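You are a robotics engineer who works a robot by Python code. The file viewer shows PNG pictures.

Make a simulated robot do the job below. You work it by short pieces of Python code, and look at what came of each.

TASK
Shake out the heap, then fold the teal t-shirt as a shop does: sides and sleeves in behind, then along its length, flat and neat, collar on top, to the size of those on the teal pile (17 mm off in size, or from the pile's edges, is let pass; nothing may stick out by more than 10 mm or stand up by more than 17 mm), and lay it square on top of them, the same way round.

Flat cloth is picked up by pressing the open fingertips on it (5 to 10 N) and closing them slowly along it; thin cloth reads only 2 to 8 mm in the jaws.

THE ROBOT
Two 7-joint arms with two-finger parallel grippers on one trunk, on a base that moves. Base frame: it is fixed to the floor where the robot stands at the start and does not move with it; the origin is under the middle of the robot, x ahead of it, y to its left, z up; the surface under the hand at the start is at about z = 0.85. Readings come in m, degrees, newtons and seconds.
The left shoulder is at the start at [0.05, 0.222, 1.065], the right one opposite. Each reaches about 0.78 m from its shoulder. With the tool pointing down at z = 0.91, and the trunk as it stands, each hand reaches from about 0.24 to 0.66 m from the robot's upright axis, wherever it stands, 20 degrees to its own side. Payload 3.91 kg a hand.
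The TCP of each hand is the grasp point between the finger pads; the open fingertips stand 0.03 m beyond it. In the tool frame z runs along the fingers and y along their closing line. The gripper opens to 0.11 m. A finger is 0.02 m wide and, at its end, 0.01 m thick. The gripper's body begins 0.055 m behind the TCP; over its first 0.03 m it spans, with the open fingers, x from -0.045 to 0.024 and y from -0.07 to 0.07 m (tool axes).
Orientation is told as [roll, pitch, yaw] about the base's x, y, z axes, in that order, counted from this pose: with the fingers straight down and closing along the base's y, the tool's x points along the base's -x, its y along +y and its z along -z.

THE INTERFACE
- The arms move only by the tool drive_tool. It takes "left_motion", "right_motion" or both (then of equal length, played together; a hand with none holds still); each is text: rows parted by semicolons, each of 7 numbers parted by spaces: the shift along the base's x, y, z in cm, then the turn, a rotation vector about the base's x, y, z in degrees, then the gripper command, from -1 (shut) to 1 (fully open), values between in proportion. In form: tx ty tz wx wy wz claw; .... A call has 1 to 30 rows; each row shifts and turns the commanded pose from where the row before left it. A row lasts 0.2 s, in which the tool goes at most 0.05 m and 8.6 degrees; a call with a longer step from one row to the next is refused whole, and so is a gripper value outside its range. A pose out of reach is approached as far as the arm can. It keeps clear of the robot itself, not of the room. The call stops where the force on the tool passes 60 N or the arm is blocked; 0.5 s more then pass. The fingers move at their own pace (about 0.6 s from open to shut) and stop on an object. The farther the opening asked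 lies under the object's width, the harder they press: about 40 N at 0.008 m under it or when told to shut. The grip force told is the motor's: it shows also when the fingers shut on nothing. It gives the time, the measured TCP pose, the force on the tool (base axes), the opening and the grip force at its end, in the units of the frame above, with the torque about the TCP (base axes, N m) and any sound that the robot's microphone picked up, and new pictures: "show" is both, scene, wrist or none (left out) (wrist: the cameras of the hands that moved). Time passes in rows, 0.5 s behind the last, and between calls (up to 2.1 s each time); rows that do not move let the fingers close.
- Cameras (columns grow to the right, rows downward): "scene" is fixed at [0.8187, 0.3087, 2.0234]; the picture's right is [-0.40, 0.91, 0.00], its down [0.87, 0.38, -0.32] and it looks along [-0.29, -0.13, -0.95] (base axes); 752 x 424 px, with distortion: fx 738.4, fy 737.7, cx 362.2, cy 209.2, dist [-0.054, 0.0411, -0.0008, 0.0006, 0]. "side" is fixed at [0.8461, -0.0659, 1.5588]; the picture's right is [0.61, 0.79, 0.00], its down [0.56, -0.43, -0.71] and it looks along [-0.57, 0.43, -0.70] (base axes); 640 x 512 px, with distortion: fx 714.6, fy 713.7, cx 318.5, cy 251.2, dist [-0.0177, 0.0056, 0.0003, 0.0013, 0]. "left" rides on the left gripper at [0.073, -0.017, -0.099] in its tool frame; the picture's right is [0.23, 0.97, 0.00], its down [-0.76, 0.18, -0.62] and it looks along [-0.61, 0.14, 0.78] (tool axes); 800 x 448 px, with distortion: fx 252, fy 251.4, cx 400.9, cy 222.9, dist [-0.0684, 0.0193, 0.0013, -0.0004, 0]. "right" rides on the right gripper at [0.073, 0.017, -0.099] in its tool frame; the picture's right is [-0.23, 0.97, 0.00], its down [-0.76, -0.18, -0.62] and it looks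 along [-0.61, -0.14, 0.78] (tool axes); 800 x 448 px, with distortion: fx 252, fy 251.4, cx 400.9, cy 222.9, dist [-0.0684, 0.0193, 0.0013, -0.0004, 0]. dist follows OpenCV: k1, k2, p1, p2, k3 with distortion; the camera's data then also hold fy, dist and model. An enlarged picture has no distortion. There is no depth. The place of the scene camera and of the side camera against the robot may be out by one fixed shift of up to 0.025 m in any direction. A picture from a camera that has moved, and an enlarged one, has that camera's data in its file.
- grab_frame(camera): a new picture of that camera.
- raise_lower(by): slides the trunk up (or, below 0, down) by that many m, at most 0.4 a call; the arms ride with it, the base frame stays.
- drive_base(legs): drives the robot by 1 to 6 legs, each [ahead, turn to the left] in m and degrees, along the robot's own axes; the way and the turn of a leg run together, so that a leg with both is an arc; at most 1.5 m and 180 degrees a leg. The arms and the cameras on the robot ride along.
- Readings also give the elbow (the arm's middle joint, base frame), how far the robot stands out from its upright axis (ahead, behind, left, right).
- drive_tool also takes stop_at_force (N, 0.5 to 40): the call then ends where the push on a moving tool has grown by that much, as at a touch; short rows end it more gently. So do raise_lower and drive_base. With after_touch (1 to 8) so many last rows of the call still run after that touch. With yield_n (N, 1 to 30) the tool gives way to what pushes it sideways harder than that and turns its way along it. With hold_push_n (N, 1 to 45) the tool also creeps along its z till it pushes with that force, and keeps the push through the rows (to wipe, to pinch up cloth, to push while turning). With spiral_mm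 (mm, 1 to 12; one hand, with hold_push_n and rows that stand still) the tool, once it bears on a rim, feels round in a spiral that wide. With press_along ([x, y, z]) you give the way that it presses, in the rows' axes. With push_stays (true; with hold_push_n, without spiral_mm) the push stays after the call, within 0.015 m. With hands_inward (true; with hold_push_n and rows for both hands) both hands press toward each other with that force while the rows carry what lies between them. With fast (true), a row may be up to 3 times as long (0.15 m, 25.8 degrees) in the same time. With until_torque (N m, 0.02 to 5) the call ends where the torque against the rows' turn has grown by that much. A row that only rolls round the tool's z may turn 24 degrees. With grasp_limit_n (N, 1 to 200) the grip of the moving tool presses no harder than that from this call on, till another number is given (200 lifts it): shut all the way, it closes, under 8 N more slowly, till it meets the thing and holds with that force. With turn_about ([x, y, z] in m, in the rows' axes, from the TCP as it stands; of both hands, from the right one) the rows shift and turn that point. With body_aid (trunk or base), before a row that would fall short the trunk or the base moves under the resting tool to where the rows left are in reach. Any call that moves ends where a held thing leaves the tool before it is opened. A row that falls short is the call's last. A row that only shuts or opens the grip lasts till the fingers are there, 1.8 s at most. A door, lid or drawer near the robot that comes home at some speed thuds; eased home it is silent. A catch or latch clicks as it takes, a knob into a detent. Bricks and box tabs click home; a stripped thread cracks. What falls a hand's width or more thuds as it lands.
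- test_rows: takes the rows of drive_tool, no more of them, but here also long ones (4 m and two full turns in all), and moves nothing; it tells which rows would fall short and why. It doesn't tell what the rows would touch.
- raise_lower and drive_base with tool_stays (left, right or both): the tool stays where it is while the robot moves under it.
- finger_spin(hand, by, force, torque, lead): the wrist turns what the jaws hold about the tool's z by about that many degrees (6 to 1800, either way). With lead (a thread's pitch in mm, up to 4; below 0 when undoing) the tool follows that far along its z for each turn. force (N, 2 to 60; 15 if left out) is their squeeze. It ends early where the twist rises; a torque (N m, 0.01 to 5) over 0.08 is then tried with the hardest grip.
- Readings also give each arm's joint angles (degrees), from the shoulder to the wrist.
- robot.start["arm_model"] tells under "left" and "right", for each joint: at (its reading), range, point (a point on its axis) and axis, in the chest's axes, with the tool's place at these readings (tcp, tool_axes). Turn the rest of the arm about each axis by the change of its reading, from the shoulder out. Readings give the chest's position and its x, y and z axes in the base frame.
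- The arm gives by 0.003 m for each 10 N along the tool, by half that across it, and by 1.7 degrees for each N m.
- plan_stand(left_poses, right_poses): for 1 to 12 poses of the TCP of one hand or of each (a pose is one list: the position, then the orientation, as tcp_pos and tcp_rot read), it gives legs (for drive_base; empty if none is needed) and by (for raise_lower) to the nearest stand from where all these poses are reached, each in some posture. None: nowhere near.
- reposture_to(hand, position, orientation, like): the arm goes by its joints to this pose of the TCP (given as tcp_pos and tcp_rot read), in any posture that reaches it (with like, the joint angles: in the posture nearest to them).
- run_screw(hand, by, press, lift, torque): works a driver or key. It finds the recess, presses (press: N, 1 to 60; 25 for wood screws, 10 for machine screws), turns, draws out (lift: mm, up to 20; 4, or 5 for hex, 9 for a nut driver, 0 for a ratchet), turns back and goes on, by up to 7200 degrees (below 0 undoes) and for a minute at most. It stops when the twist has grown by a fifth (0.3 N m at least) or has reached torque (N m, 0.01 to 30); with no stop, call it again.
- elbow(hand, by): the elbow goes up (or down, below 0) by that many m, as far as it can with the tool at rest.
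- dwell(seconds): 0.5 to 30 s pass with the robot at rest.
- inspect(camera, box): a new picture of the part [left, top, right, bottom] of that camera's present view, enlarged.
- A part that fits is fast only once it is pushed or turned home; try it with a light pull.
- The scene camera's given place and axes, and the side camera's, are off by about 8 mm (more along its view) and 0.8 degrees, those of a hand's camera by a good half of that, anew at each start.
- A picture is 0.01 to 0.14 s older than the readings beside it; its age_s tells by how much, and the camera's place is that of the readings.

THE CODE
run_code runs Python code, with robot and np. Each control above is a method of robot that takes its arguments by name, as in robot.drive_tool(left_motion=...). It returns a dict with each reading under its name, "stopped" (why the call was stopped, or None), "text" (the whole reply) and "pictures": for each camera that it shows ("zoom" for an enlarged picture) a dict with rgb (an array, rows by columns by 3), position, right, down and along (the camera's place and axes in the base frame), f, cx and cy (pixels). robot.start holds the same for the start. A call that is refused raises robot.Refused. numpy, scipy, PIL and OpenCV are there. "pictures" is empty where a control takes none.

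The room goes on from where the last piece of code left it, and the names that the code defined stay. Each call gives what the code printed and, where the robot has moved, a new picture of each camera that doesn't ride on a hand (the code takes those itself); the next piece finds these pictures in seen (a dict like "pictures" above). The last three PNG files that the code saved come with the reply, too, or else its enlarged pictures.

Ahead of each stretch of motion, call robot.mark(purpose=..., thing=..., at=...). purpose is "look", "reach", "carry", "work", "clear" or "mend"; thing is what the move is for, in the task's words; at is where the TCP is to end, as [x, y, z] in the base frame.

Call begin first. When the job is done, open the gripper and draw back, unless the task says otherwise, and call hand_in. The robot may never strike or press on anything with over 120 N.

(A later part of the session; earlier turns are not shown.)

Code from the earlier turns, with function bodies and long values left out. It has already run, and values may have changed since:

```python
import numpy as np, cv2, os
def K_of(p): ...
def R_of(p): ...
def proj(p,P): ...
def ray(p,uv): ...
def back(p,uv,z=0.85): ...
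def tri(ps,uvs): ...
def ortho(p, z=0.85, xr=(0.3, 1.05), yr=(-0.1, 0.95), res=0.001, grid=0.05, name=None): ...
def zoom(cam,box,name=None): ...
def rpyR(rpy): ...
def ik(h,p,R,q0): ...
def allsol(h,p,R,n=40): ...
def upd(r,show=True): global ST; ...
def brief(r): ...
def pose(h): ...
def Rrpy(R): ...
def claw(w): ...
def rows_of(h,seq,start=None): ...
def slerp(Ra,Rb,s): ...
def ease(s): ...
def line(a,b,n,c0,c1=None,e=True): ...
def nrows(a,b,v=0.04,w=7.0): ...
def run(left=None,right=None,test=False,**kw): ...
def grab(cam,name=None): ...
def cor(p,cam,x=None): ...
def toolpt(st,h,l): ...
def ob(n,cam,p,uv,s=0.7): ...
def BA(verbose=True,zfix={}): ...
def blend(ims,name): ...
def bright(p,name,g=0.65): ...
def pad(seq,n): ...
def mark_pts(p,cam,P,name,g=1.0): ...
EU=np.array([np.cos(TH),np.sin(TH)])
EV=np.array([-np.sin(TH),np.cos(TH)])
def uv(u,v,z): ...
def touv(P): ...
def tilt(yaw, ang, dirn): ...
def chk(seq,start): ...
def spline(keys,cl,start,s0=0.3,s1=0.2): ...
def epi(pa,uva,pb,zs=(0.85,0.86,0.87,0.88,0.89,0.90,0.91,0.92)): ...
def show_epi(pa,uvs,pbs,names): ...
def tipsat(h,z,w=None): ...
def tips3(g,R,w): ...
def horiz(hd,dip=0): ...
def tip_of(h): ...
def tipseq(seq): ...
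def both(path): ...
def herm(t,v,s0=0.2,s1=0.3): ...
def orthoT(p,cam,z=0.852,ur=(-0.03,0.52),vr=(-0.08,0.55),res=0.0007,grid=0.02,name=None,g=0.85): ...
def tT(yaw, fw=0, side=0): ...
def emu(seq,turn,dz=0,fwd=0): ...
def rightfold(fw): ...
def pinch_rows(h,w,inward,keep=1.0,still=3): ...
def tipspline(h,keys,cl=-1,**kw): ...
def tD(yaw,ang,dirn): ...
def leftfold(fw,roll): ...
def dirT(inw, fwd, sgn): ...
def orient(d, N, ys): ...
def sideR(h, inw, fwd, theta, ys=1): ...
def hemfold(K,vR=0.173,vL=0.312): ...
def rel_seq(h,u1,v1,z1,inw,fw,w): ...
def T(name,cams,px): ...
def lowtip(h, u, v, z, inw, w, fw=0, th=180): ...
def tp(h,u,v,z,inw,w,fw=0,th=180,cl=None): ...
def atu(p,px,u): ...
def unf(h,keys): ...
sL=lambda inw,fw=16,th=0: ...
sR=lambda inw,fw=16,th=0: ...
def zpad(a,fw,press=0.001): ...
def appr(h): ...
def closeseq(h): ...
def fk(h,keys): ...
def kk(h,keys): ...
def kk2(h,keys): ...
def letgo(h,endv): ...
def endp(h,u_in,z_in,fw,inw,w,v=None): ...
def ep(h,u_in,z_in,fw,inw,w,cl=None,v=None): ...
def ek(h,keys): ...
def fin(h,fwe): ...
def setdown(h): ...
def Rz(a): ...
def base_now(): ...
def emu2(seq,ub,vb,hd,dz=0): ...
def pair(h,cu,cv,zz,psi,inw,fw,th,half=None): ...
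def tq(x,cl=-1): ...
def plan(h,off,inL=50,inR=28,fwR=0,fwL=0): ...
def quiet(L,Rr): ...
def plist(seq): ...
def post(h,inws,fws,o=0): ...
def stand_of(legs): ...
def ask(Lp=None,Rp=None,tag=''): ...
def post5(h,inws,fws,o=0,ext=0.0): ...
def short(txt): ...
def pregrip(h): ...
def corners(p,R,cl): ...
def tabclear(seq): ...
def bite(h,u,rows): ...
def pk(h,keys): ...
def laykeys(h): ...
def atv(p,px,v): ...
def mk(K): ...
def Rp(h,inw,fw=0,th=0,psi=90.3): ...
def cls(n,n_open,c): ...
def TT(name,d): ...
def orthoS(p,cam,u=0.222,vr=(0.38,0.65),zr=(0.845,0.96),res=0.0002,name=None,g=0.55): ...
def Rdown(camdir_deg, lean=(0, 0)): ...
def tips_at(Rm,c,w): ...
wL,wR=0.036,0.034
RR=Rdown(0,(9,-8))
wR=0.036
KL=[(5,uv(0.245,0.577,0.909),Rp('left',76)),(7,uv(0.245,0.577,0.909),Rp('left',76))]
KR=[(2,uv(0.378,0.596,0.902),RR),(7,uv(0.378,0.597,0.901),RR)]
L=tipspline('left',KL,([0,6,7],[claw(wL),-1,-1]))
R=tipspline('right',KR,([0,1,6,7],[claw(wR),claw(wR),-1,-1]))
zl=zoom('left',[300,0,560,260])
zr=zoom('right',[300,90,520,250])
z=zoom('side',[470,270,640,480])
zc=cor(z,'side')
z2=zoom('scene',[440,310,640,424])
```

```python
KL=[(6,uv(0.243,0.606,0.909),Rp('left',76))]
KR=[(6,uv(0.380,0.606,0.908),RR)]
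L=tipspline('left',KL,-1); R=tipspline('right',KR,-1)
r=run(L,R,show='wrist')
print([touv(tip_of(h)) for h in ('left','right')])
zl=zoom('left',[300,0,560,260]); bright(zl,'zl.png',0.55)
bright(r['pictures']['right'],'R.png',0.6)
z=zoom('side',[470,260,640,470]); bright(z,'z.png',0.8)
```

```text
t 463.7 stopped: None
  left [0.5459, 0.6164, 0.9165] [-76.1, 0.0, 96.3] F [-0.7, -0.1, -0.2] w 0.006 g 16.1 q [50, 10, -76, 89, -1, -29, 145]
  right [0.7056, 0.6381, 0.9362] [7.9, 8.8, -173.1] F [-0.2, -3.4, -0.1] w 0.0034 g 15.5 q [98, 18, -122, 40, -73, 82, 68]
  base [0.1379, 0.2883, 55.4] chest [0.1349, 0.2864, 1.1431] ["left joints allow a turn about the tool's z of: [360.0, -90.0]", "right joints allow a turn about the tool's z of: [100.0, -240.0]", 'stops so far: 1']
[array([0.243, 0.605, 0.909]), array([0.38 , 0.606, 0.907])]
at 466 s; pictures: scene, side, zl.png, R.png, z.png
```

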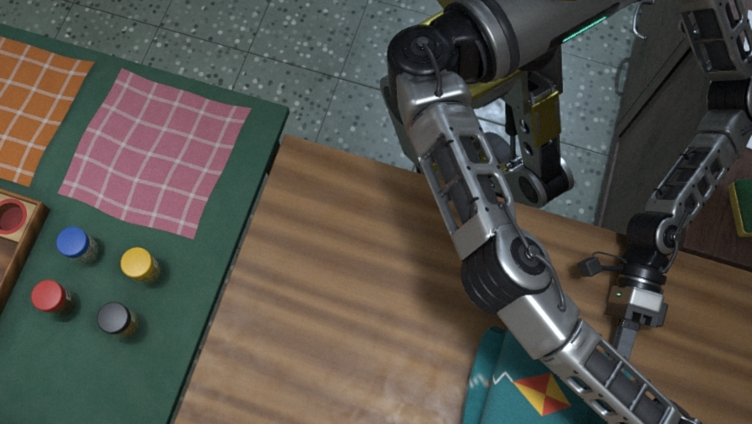

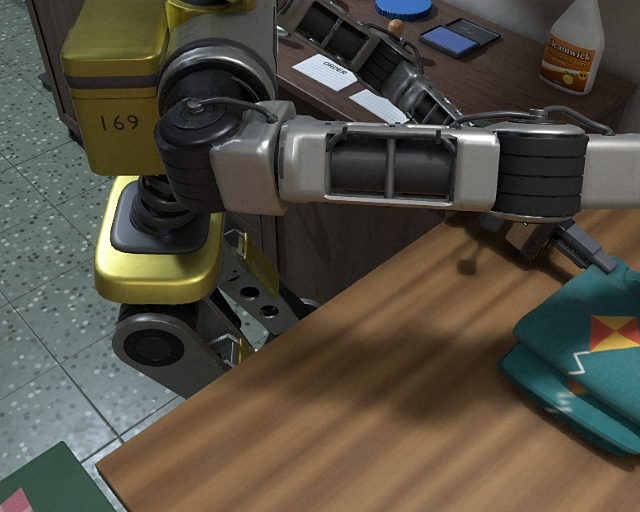

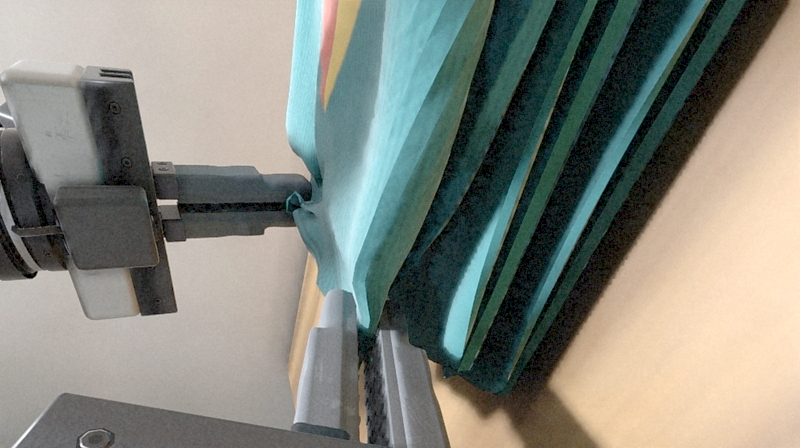

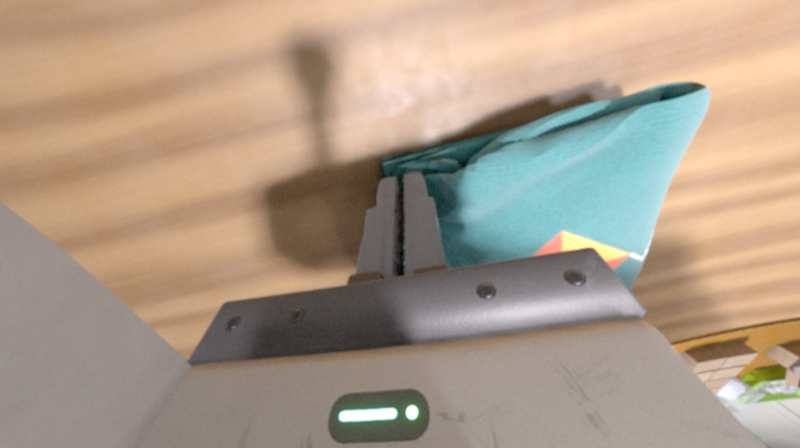

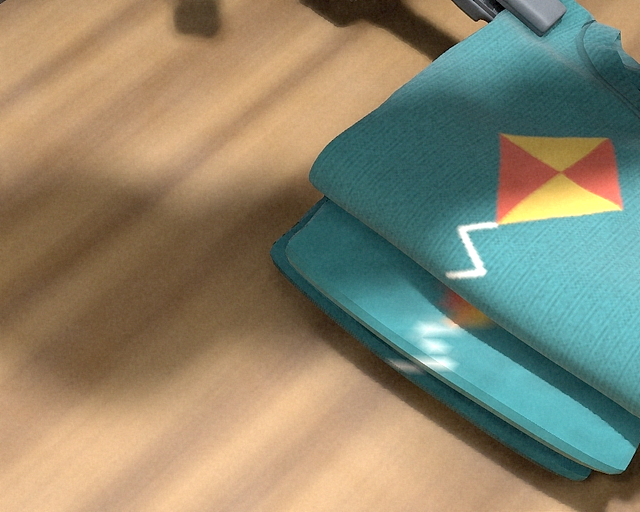

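```python
z2=zoom('scene',[440,310,640,424]); orthoT(z2,'scene',z=0.91,ur=(0.19,0.39),vr=(0.38,0.60),res=0.0003,name='o.png')
bright(z2,'z2.png',0.8)
zc=cor(z,'side')
for nm,px,zz in (('kite bottom',(497,223),0.92),('kite near',(500,133),0.92),('kite far',(623,209),0.92),('kite top',(611,138),0.915),('fold near',(310,180),0.905),('fold mid',(470,303),0.905),('fold far',(635,410),0.905)):
    print(nm,np.round(touv(back(zc,px,zz)),4).tolist())
orthoT(r['pictures']['right'],'right',z=0.91,ur=(0.28,0.44),vr=(0.40,0.66),res=0.0003,name='o2.png')
```

```text
kite bottom [[0.2962, 0.4687, 0.92]]
kite near [[0.2674, 0.5173, 0.92]]
kite far [[0.3313, 0.519, 0.92]]
kite top [[0.3042, 0.559, 0.915]]
fold near [[0.2175, 0.438, 0.905]]
fold mid [[0.3092, 0.4332, 0.905]]
fold far [[0.3881, 0.4376, 0.905]]
at 469 s; pictures: o.png, z2.png, o2.png
```

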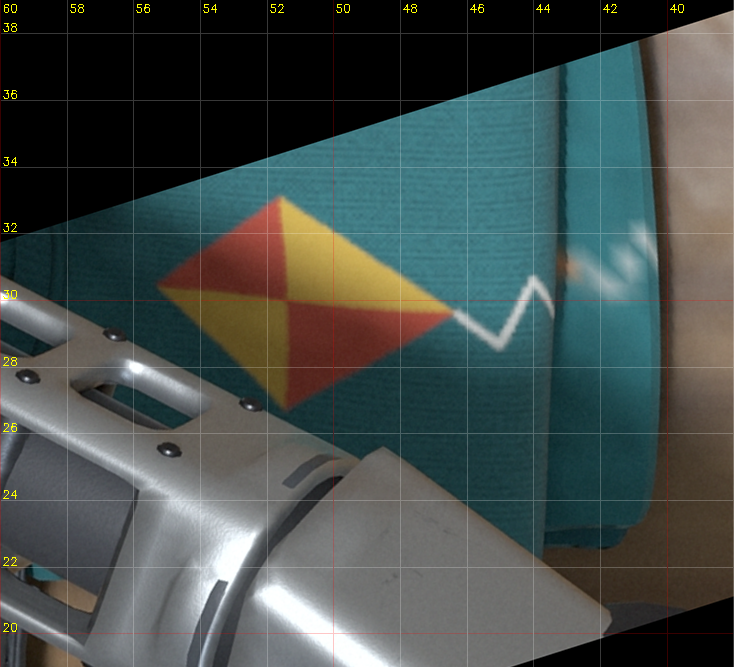

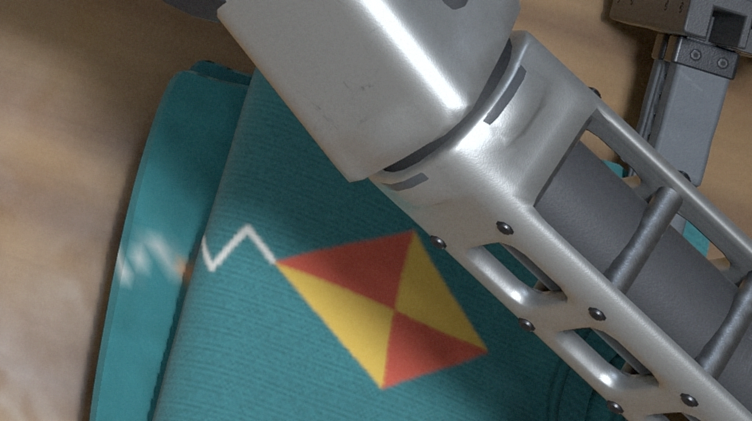

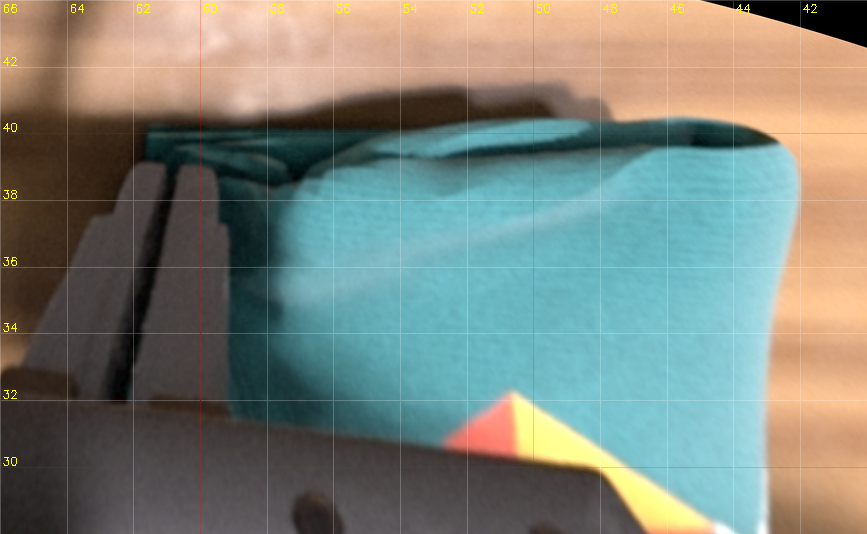

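```python
c2=claw(0.022); c4=claw(0.040)
def Rf(t): return Rdown(0,(0,t))
KL=[(4,uv(0.215,0.605,0.915),Rp('left',76)),(7,uv(0.188,0.595,0.921),Rp('left',76)),(20,uv(0.165,0.487,0.925),Rp('left',76))]
KR=[(3,uv(0.380,0.620,0.925),RR),(6,uv(0.375,0.61,0.96),RR),(13,uv(0.33,0.49,0.975),Rdown(0,(3,22))),(20,uv(0.305,0.432,0.938),Rf(45))]
Pl,Rl=pose('left'); Pr,Rr_=pose('right')
ev=np.array([EV[0],EV[1],0.]); eu=np.array([EU[0],EU[1],0.]); ez=np.array([0,0,1.])
L=[(Pl+ez*0.001,Rl,claw(0.026)),(Pl+ez*0.003,Rl,claw(0.026)),(Pl+ez*0.004,Rl,claw(0.026))]
R=[(Pr+ev*0.003+ez*0.001,Rr_,c2),(Pr+ev*0.007+ez*0.002,Rr_,c2),(Pr+ev*0.009+ez*0.003,Rr_,c2)]
def cont(seq,keys,cl):
    P,Rm,_=seq[-1]; return tipseq(spline(keys,cl,(P+Rm@np.array([0,0,0.03]),Rm)))
L+=cont(L,KL,([0,6,12],[claw(0.026),claw(0.026),claw(0.08)])); R+=cont(R,KR,([0,6,12],[c2,c2,c4]))
print(chk(L,pose('left')),chk(R,pose('right')),short(quiet(L,R)),tabclear(L).min(),tabclear(R).min())
R2=cont(R,[(3,uv(0.305,0.460,0.912),Rf(45)),(6,uv(0.305,0.435,0.912),Rf(68))],c4)
print(short(quiet(None,R+R2)),tabclear(R2))
```

```text
(23, np.float64(0.0116), np.float64(0.03)) (23, np.float64(0.025), np.float64(4.37)) ['OK'] 0.013 0.053
['OK'] [0.059 0.047 0.041 0.038 0.036 0.029]
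at 472 s; pictures: scene, side
```

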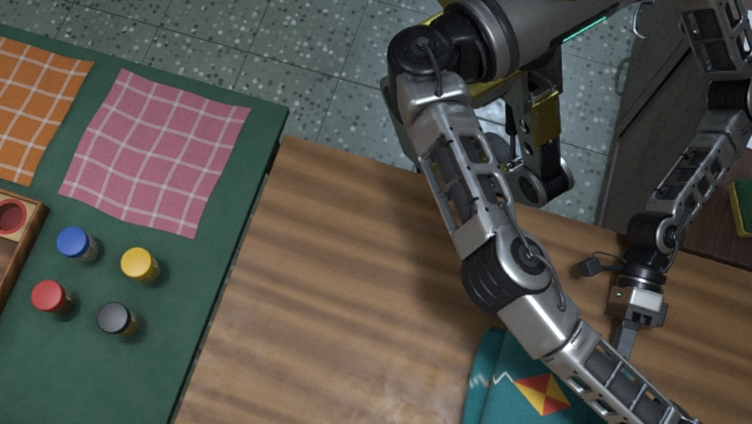

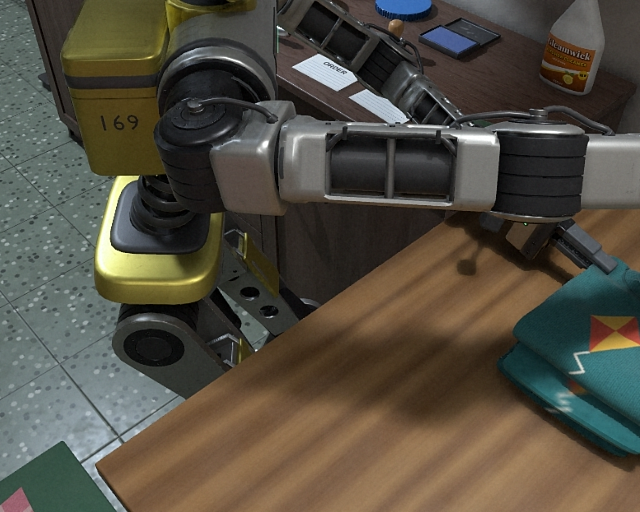

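```python
robot.mark(purpose='clear',thing='shoulders of the teal t-shirt',at=[float(x) for x in R[9][0]])
Lrest,Rrest=L[10:],R[10:]
r=run(L[:10],R[:10],show='wrist')
print([touv(tip_of(h)) for h in ('left','right')])
zl=zoom('left',[330,0,560,250]); orthoS(zl,'left',u=0.225,name='s.png',vr=(0.48,0.68),zr=(0.86,0.96),res=0.00016)
zr=zoom('right',[280,60,560,270]); bright(zr,'zr.png',0.55)
orthoT(r['pictures']['right'],'right',z=0.91,ur=(0.24,0.44),vr=(0.40,0.68),res=0.0003,name='o2.png')
```

```text
t 475.0 stopped: None
  left [0.4913, 0.6007, 0.9282] [-76.0, 0.0, 96.4] F [-1.1, 1.3, 1.4] w 0.035 g 0.0 q [47, 19, -76, 104, -3, -35, 145]
  right [0.698, 0.63, 0.9938] [3.6, 8.5, -174.1] F [-1.7, 1.8, 0.6] w 0.0254 g 0.1 q [106, 24, -121, 52, -73, 83, 72]
  base [0.1379, 0.2883, 55.4] chest [0.1348, 0.2862, 1.1438] ["left joints allow a turn about the tool's z of: [360.0, -90.0]", "right joints allow a turn about the tool's z of: [100.0, -240.0]", 'stops so far: 1']
[array([0.188, 0.596, 0.921]), array([0.371, 0.601, 0.964])]
at 475 s; pictures: scene, side, s.png, zr.png, o2.png
```

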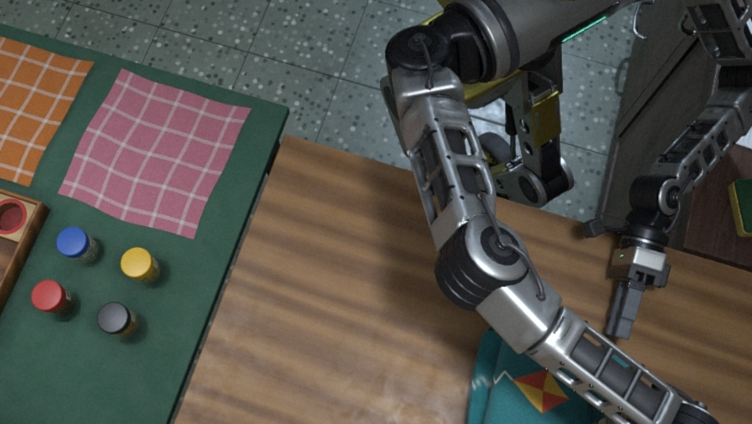

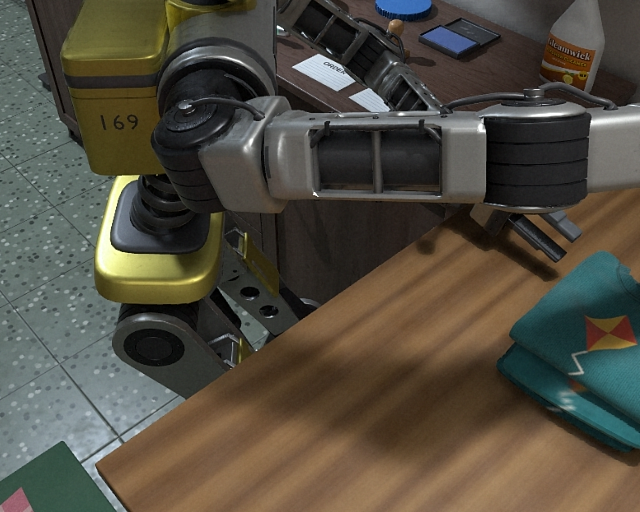

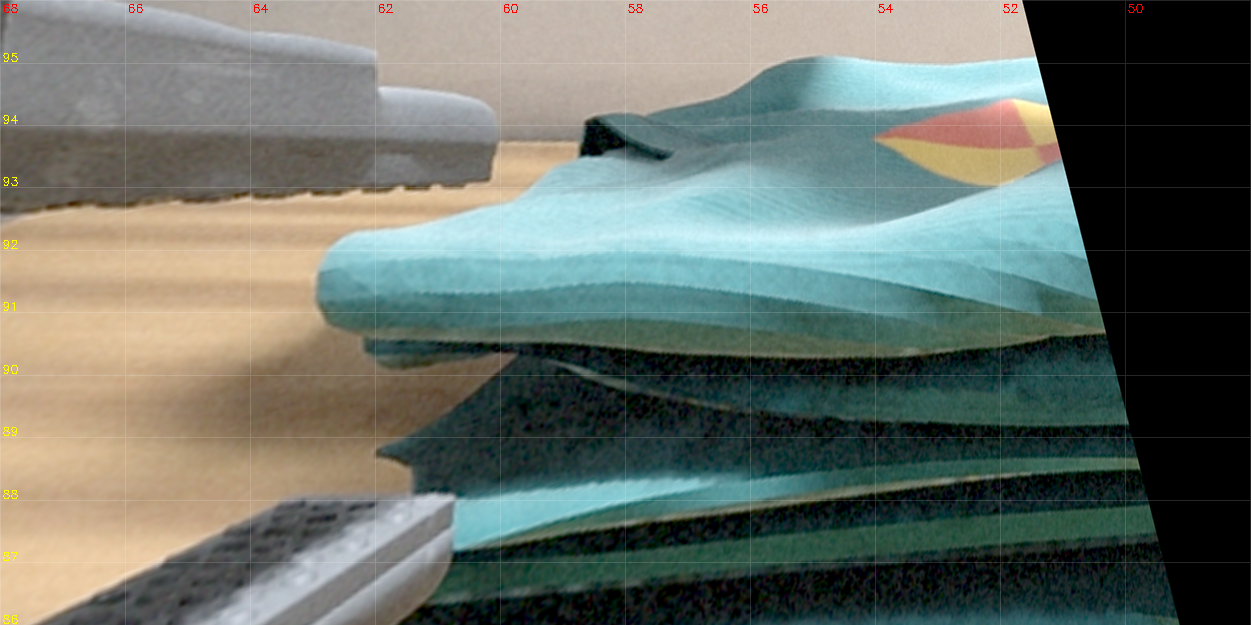

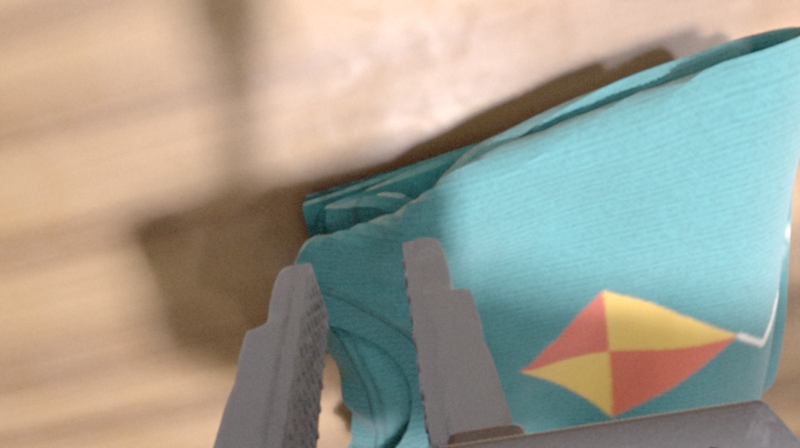

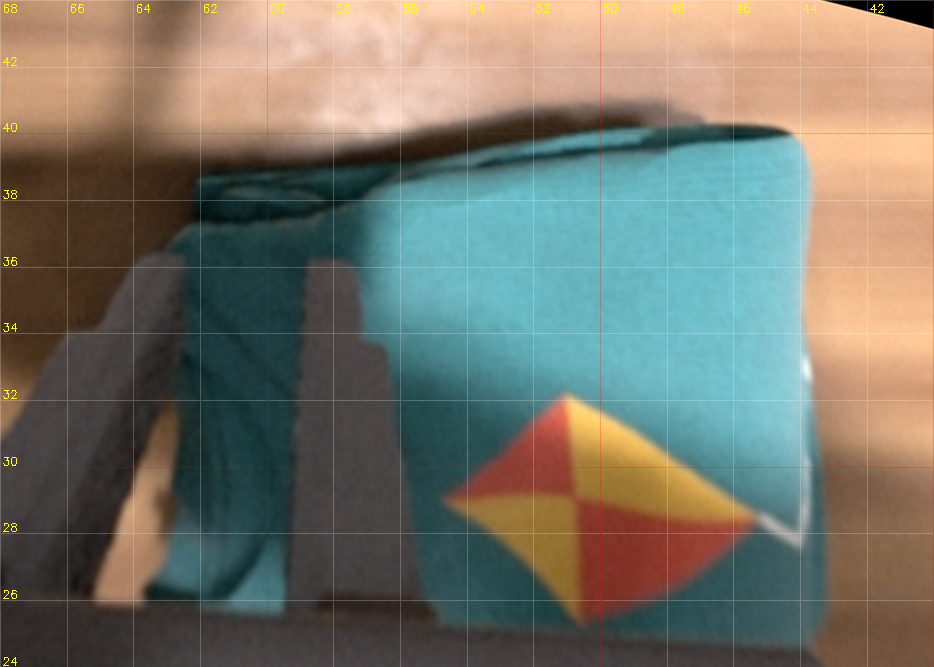

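```python
zrc=cor(zr,'right'); print(touv(zrc['position']))
for nm,px,zs__ in (('pile corner',(303,200),(0.86,0.878)),('pile edge',(460,150),(0.86,0.878)),('hem corner',(328,207),(0.90,)),('sh corner',(305,243),(0.912,)),('top edge',(440,183),(0.92,))):
    print(nm,[np.round(touv(back(zrc,px,z_)),4).ravel().tolist() for z_ in zs__])
z=zoom('side',[480,240,640,470]); bright(z,'z.png',0.7)
z2=zoom('scene',[450,310,670,424]); bright(z2,'z2.png',0.7)
bright(r['pictures']['left'],'L.png',0.55)
```

```text
[0.428 0.594 1.106]
pile corner [[0.3766, 0.627, 0.86], [0.3804, 0.6246, 0.878]]
pile edge [[0.3808, 0.5517, 0.86], [0.3843, 0.5547, 0.878]]
hem corner [[0.3799, 0.6128, 0.9]]
sh corner [[0.3716, 0.624, 0.912]]
top edge [[0.3832, 0.5704, 0.92]]
at 475 s; pictures: z.png, z2.png, L.png
```

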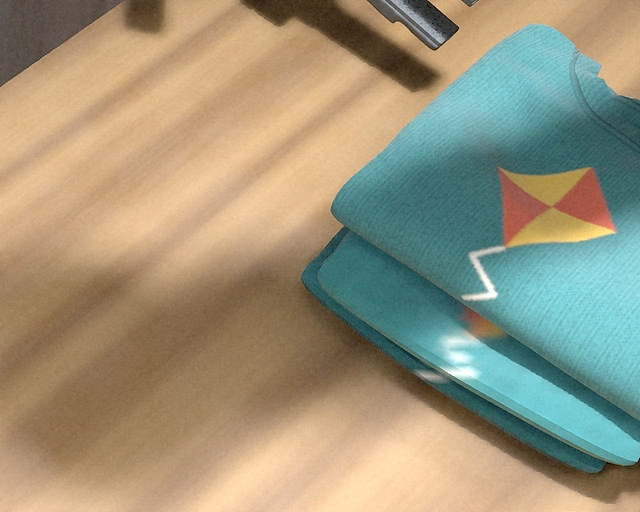

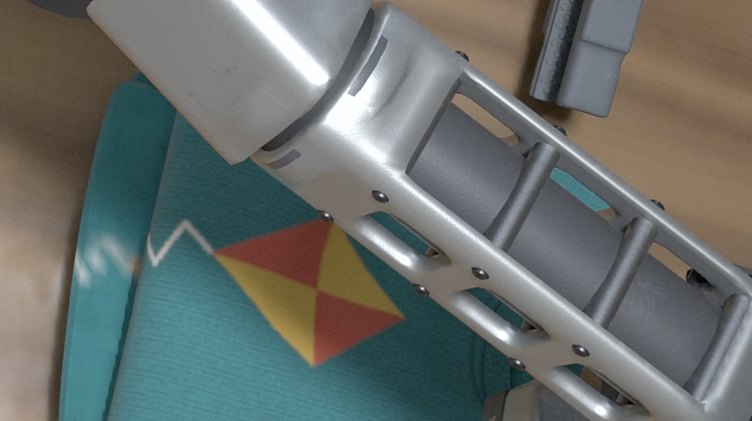

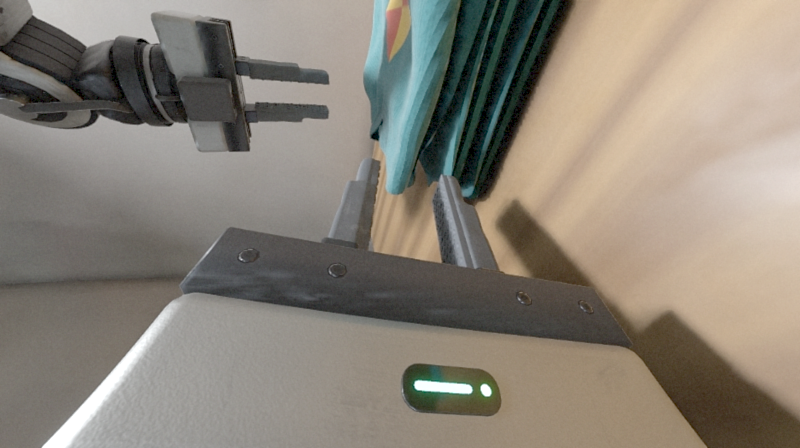

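```python
robot.mark(purpose='reach',thing='fold of the teal t-shirt',at=[float(x) for x in Rrest[-1][0]])
r=run(Lrest,Rrest,show='wrist')
print([touv(tip_of(h)) for h in ('left','right')])
zl=zoom('left',[330,15,520,265]); orthoS(zl,'left',u=0.215,name='s.png',zr=(0.85,0.975),vr=(0.38,0.66))
bright(r['pictures']['right'],'R.png',0.55)
z2=zoom('scene',[450,310,670,424]); bright(z2,'z2.png',0.7)
```

```text
t 478.1 stopped: None
  left [0.4803, 0.4905, 0.9322] [-76.0, 0.0, 96.4] F [0.1, 0.2, -0.1] w 0.08 g 0.0 q [37, 9, -79, 113, -15, -51, 144]
  right [0.6567, 0.4324, 0.959] [-44.7, 0.1, -173.7] F [-0.6, 2.5, -0.6] w 0.0404 g 0.1 q [116, 96, -124, 116, -76, 43, 61]
  base [0.1379, 0.2883, 55.4] chest [0.1348, 0.2866, 1.1438] ["left joints allow a turn about the tool's z of: [360.0, -60.0]", "right joints allow a turn about the tool's z of: [110.0, -230.0]", 'stops so far: 1']
[array([0.165, 0.487, 0.925]), array([0.305, 0.432, 0.938])]
at 478 s; pictures: scene, side, s.png, R.png, z2.png
```

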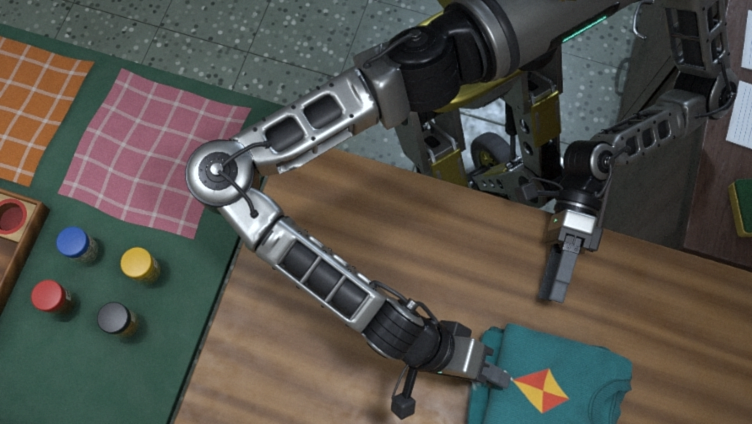

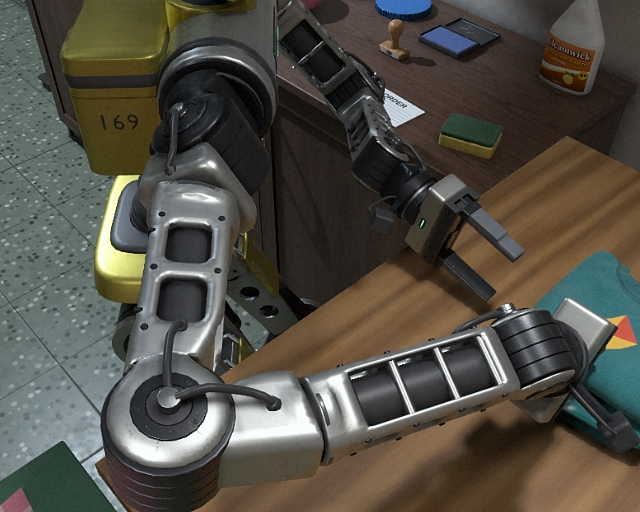

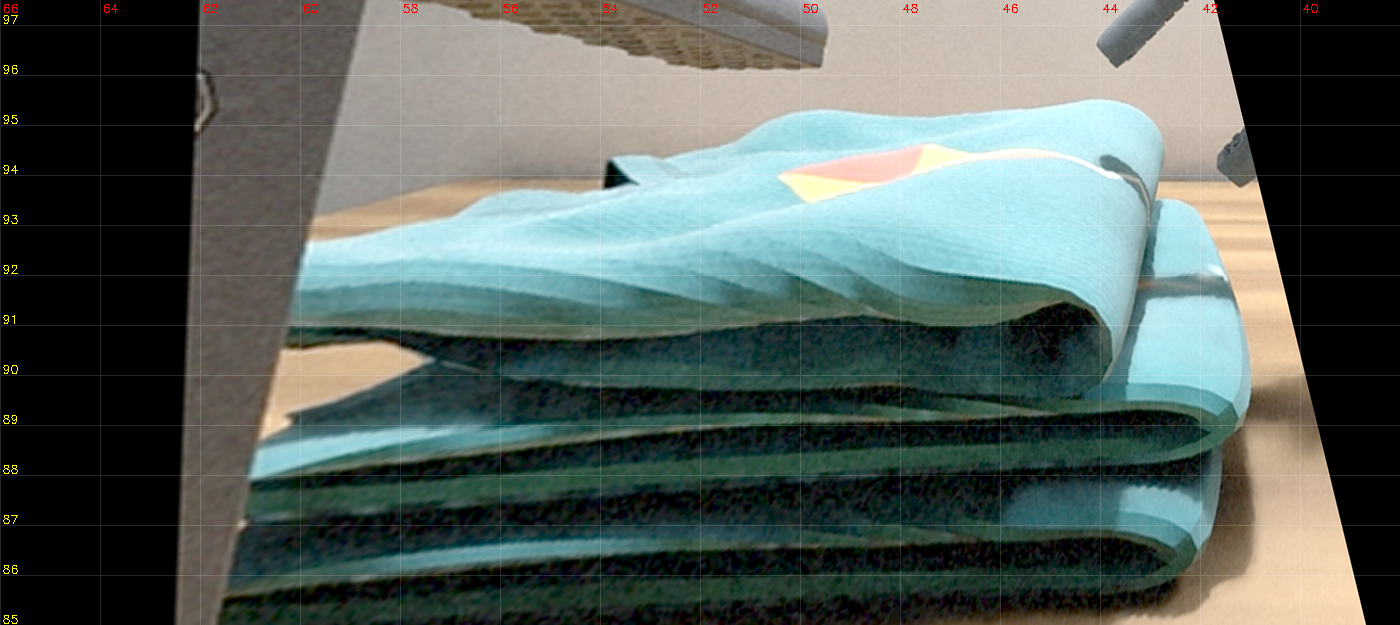

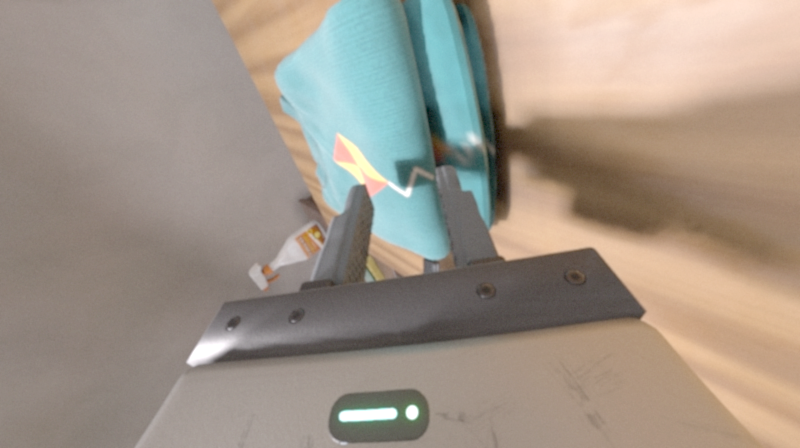

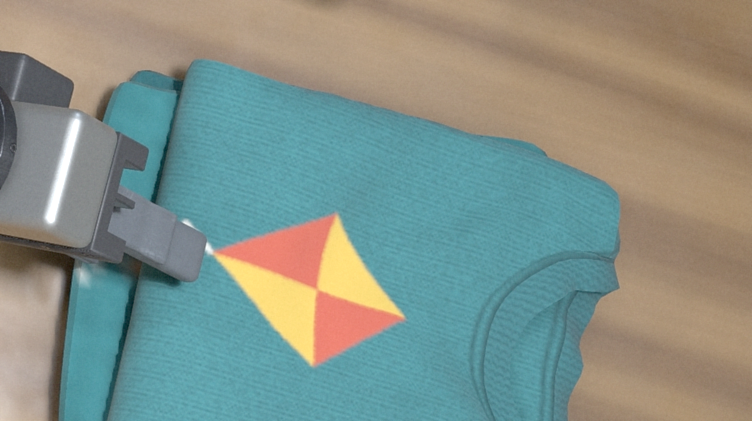

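```python
z2c=cor(z2,'scene')
for nm,px,zz in (('fold near corner',(192,62),0.905),('fold',(155,215),0.905),('fold',(108,415),0.905),('side',(330,95),0.91),('side',(470,132),0.91),('near shoulder',(615,190),0.912),('neck near',(619,287),0.908),('back collar',(578,380),0.905),('kite top',(404,318),0.915),('kite bottom',(214,254),0.922),('front seam',(473,345),0.91),
                 ('p2 near corner',(120,85),0.878),('p2 fold',(72,290),0.878),('p2 fold',(60,400),0.878),('p1 near corner',(140,71),0.86),('pile near shoulder',(545,152),0.878)):
    print(nm,np.round(touv(back(z2c,px,zz)),4).ravel().tolist())
zc=cor(z,'side')
for nm,px,zz in (('p2 near',(318,275),0.876),('p2 mid',(470,387),0.874),('p2 far',(632,463),0.876),('p1 near',(302,279),0.858),('p1 far',(598,472),0.858),('fold near',(332,212),0.905),('fold mid',(500,325),0.905),('fold far',(635,415),0.905)):
    print(nm,np.round(touv(back(zc,px,zz)),4).ravel().tolist())
orthoT(z2,'scene',z=0.91,ur=(0.18,0.39),vr=(0.38,0.67),res=0.0003,name='o.png')
```

```text
fold near corner [0.2155, 0.4354, 0.905]
fold [0.2855, 0.4362, 0.905]
fold [0.3728, 0.4378, 0.905]
side [0.2124, 0.4964, 0.91]
side [0.2096, 0.5587, 0.91]
near shoulder [0.2157, 0.6236, 0.912]
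neck near [0.2551, 0.6344, 0.908]
back collar [0.2981, 0.626, 0.905]
kite top [0.2969, 0.547, 0.915]
kite bottom [0.2965, 0.462, 0.922]
front seam [0.2982, 0.5788, 0.91]
p2 near corner [0.2296, 0.4105, 0.878]
p2 fold [0.324, 0.413, 0.878]
p2 fold [0.3709, 0.4201, 0.878]
p1 near corner [0.2169, 0.4198, 0.86]
pile near shoulder [0.2009, 0.6009, 0.878]
p2 near [0.2269, 0.4165, 0.876]
p2 mid [0.3197, 0.418, 0.874]
p2 far [0.3967, 0.4375, 0.876]
p1 near [0.2168, 0.4212, 0.858]
p1 far [0.3865, 0.4345, 0.858]
fold near [0.2164, 0.4336, 0.905]
fold mid [0.3157, 0.4367, 0.905]
fold far [0.3869, 0.4393, 0.905]
at 478 s; pictures: o.png
```

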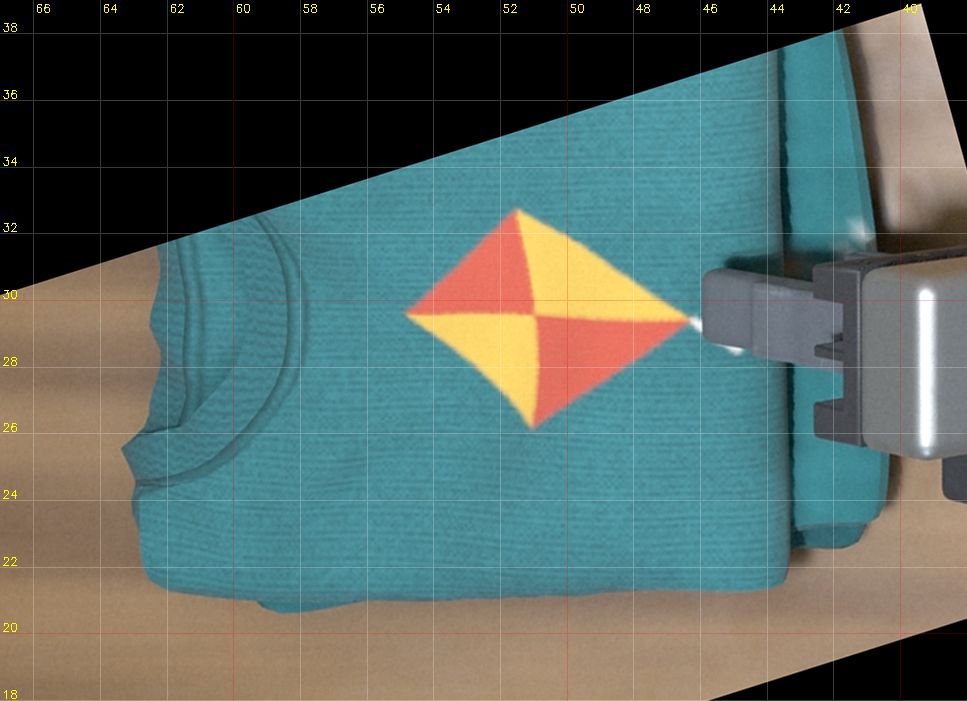

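```python
wL=0.036
KL=[(7,uv(0.195,0.453,0.927),Rp('left',76))]
KR=[(7,uv(0.345,0.405,0.975),Rf(40))]
L=tipspline('left',KL,claw(wL)); R=tipspline('right',KR,c4)
print(chk(L,pose('left')),chk(R,pose('right')),short(quiet(L,R)))
L2=cont(L,[(4,uv(0.255,0.453,0.927),Rp('left',76)),(8,uv(0.258,0.42,0.915),Rp('left',76,psi=95))],-1)
print(short(quiet(L+L2,R+[R[-1]]*8)),tabclear(L2).min())
zl_prev=zl
robot.mark(purpose='reach',thing='fold of the teal t-shirt',at=[float(x) for x in L[-1][0]])
r=run(L,R,show='wrist')
zl=zoom('left',[340,90,520,260]); orthoS(zl,'left',u=0.217,name='s.png',zr=(0.87,0.95),vr=(0.40,0.56),res=0.00012)
bright(zl,'zl.png',0.5)
print(touv(cor(zl,'left')['position']))
```

```text
(7, np.float64(0.0089), np.float64(0.01)) (7, np.float64(0.0119), np.float64(0.67)) ['OK']
['OK'] 0.018
t 480.0 stopped: None
  left [0.5137, 0.4597, 0.9344] [-76.1, -0.1, 96.4] F [-2.2, 0.4, -0.1] w 0.053 g 0.0 q [38, 1, -81, 105, -18, -52, 145]
  right [0.6987, 0.4117, 0.9985] [-40.4, 0.1, -174.2] F [-2.1, 1.6, -1.0] w 0.0404 g 0.0 q [119, 96, -117, 108, -72, 57, 57]
  base [0.1379, 0.2883, 55.4] chest [0.1349, 0.2864, 1.1448] ["left joints allow a turn about the tool's z of: [360.0, -50.0]", "right joints allow a turn about the tool's z of: [110.0, -230.0]", 'stops so far: 1']
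[0.073 0.38  0.979]
at 481 s; pictures: scene, side, s.png, zl.png
```

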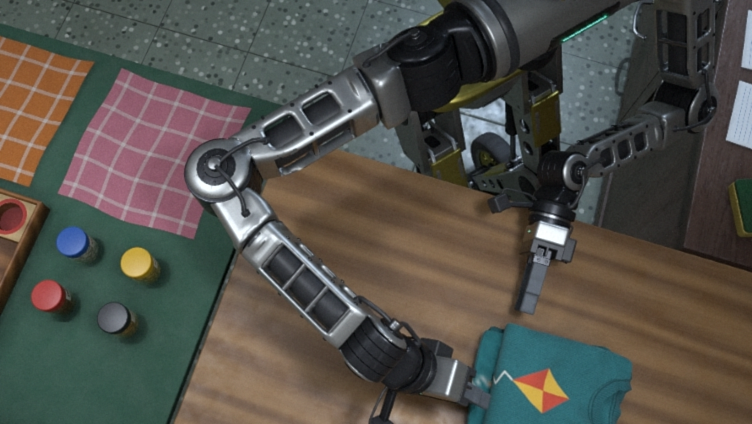

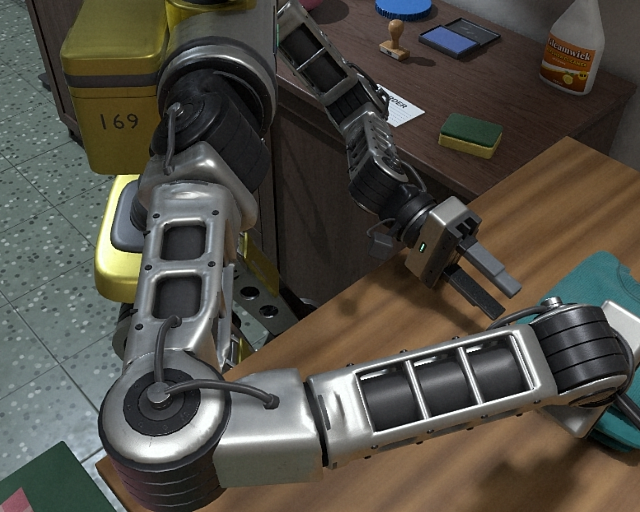

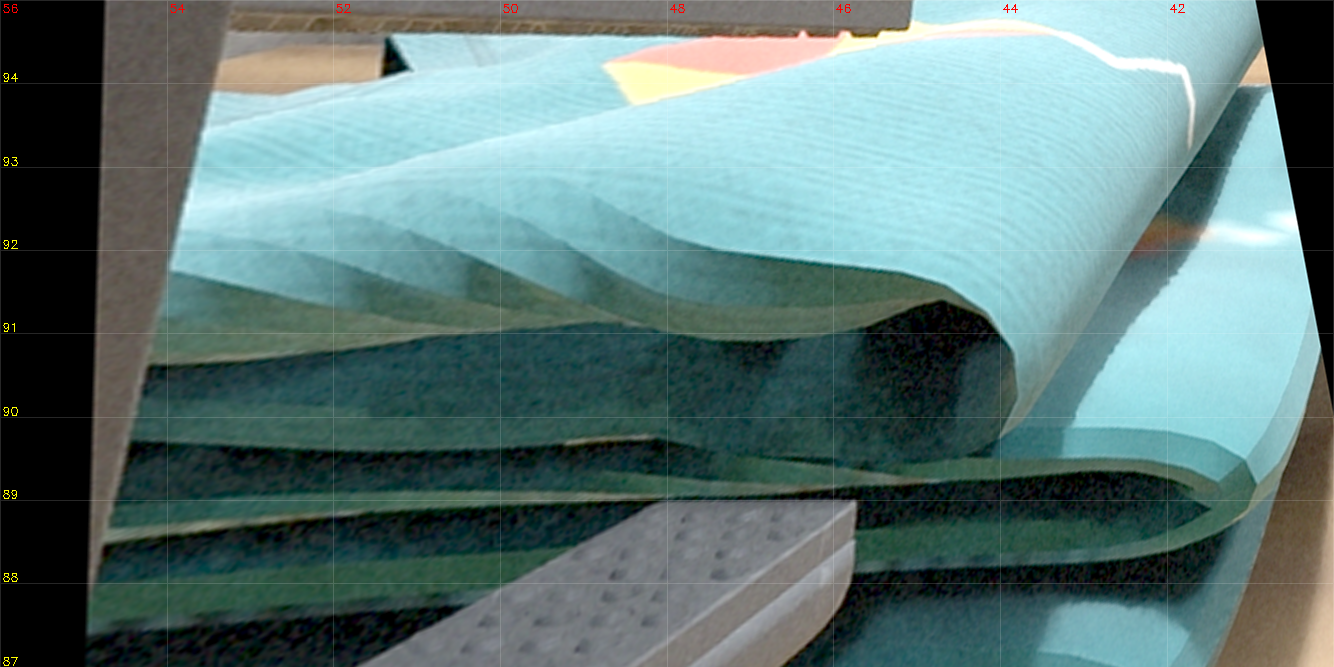

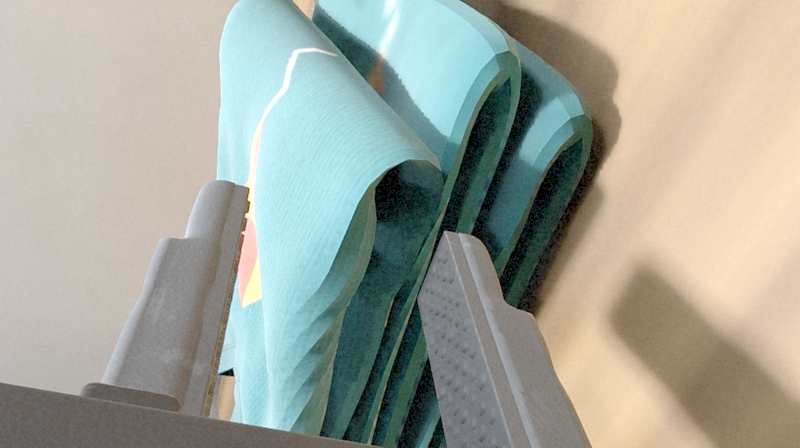

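```python
g=robot.grab_frame(camera='left'); print({k:g[k] for k in g if 'open' in k or 'grip' in k}); print(g['text'][:600])
print(tips_at(pose('left')[1],tip_of('left'),0.036))
```

```text
{}
taken
[[0.1994, 0.4531, 0.9447], [0.1907, 0.4531, 0.9097]]
at 481 s; pictures: none, as the robot has not moved
```

```python
zl=zoom('left',[340,90,520,260]); bright(zl,'zl.png',0.5)
zc=cor(zl,'left'); Pl,Rl=pose('left')
for w in (0.036,0.042,0.053):
    print(w,[np.round(proj(zc,(Pl+Rl@np.array([0.01,s*w/2,0.03]))[None]),0).tolist() for s in (-1,1)])
```

```text
0.036 [[[274.0, 193.0]], [[430.0, 228.0]]]
0.042 [[[261.0, 190.0]], [[443.0, 231.0]]]
0.053 [[[236.0, 184.0]], [[466.0, 236.0]]]
at 481 s; pictures: zl.png
```

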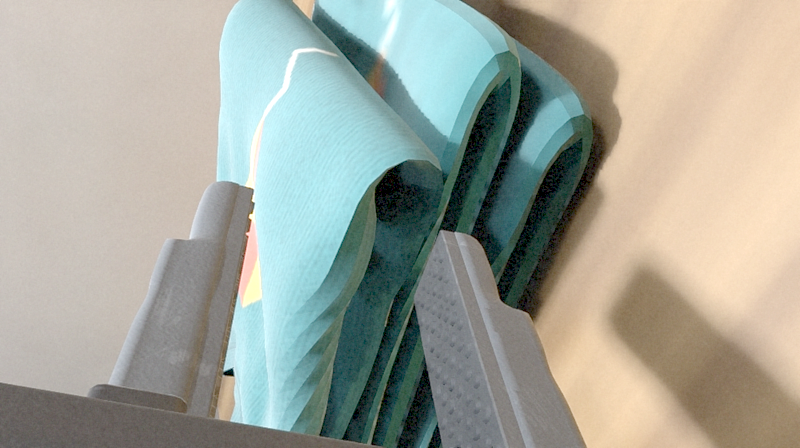

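```python
KL=[(3,uv(0.206,0.454,0.9245),Rp('left',76)),(5,uv(0.221,0.454,0.9245),Rp('left',76)),(10,uv(0.260,0.456,0.929),Rp('left',76))]
L=tipspline('left',KL,claw(wL))
r=run(L,None,show='wrist')
print(touv(tip_of('left')))
zl=zoom('left',[320,60,540,260]); bright(zl,'zl.png',0.5)
z2=zoom('scene',[450,310,670,424]); bright(z2,'z2.png',0.7)
```

```text
t 483.1 stopped: None
  left [0.5779, 0.4692, 0.9362] [-76.2, 0.4, 96.4] F [0.2, -0.3, 0.6] w 0.035 g 0.0 q [43, -8, -79, 89, -14, -46, 146]
  right [0.6984, 0.4117, 0.998] [-40.4, 0.1, -174.2] F [-1.6, 0.8, 0.8] w 0.0404 g 0.1 q [119, 96, -117, 108, -72, 57, 58]
  base [0.1379, 0.2883, 55.4] chest [0.1348, 0.2864, 1.1437] ["left joints allow a turn about the tool's z of: [360.0, -40.0]", 'stops so far: 1']
[0.26  0.456 0.929]
at 483 s; pictures: scene, side, zl.png, z2.png
```

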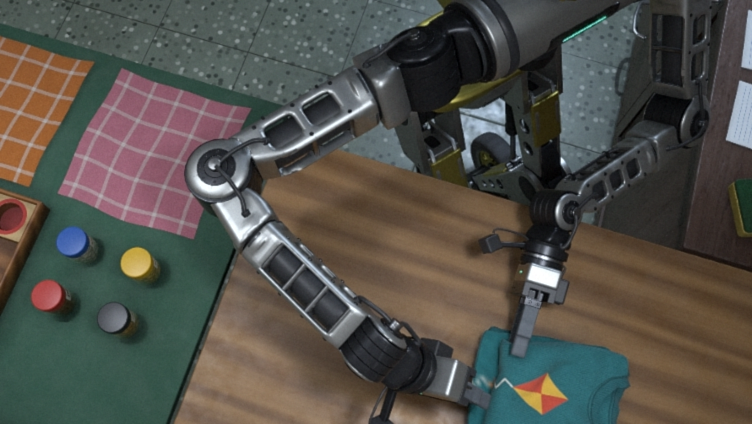

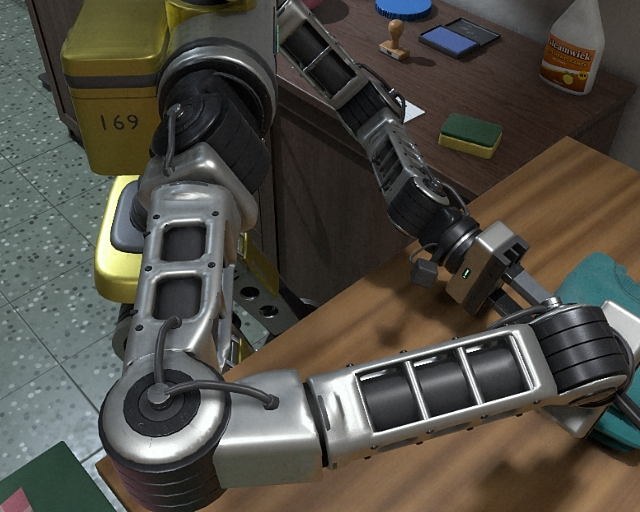

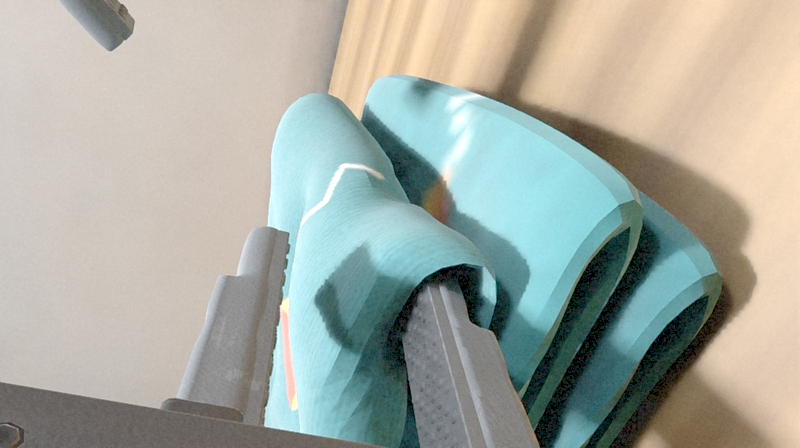

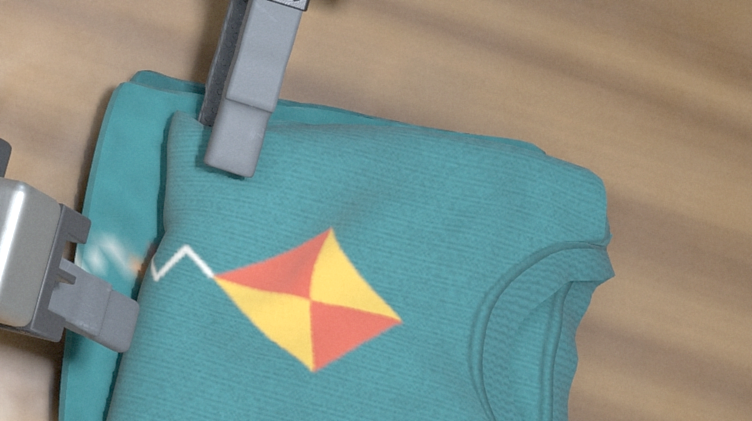

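```python
robot.mark(purpose='work',thing='draw the fold of the teal t-shirt to the edge of the pile',at=[float(x) for x in uv(0.21,0.43,0.92)])
KL=[(8,uv(0.2565,0.455,0.915),Rp('left',76)),(9,uv(0.2565,0.455,0.915),Rp('left',76)),(13,uv(0.241,0.450,0.914),Rp('left',76)),(17,uv(0.238,0.438,0.913),Rp('left',76,psi=92))]
L=tipspline('left',KL,([0,8,9],[claw(wL),claw(0.002),-1]))
r=run(L,None,show='wrist')
print(touv(tip_of('left')))
zl=zoom('left',[320,60,540,260]); bright(zl,'zl.png',0.5)
z2=zoom('scene',[450,310,670,424]); bright(z2,'z2.png',0.7)
orthoT(z2,'scene',z=0.91,ur=(0.18,0.39),vr=(0.38,0.67),res=0.0003,name='o.png')
```

```text
t 487.3 stopped: None
  left [0.5584, 0.4488, 0.9202] [-76.0, -0.1, 97.8] F [-0.4, 0.9, -0.8] w 0.0039 g 16.0 q [37, -8, -80, 92, -20, -49, 146]
  right [0.6983, 0.4118, 0.9982] [-40.4, 0.1, -174.2] F [-1.5, 0.6, 0.8] w 0.0404 g 0.2 q [119, 96, -117, 108, -72, 57, 58]
  base [0.1379, 0.2883, 55.4] chest [0.1348, 0.2864, 1.1437] ["left joints allow a turn about the tool's z of: [360.0, -30.0]", 'stops so far: 1']
[0.238 0.438 0.913]
at 487 s; pictures: scene, side, zl.png, z2.png, o.png
```

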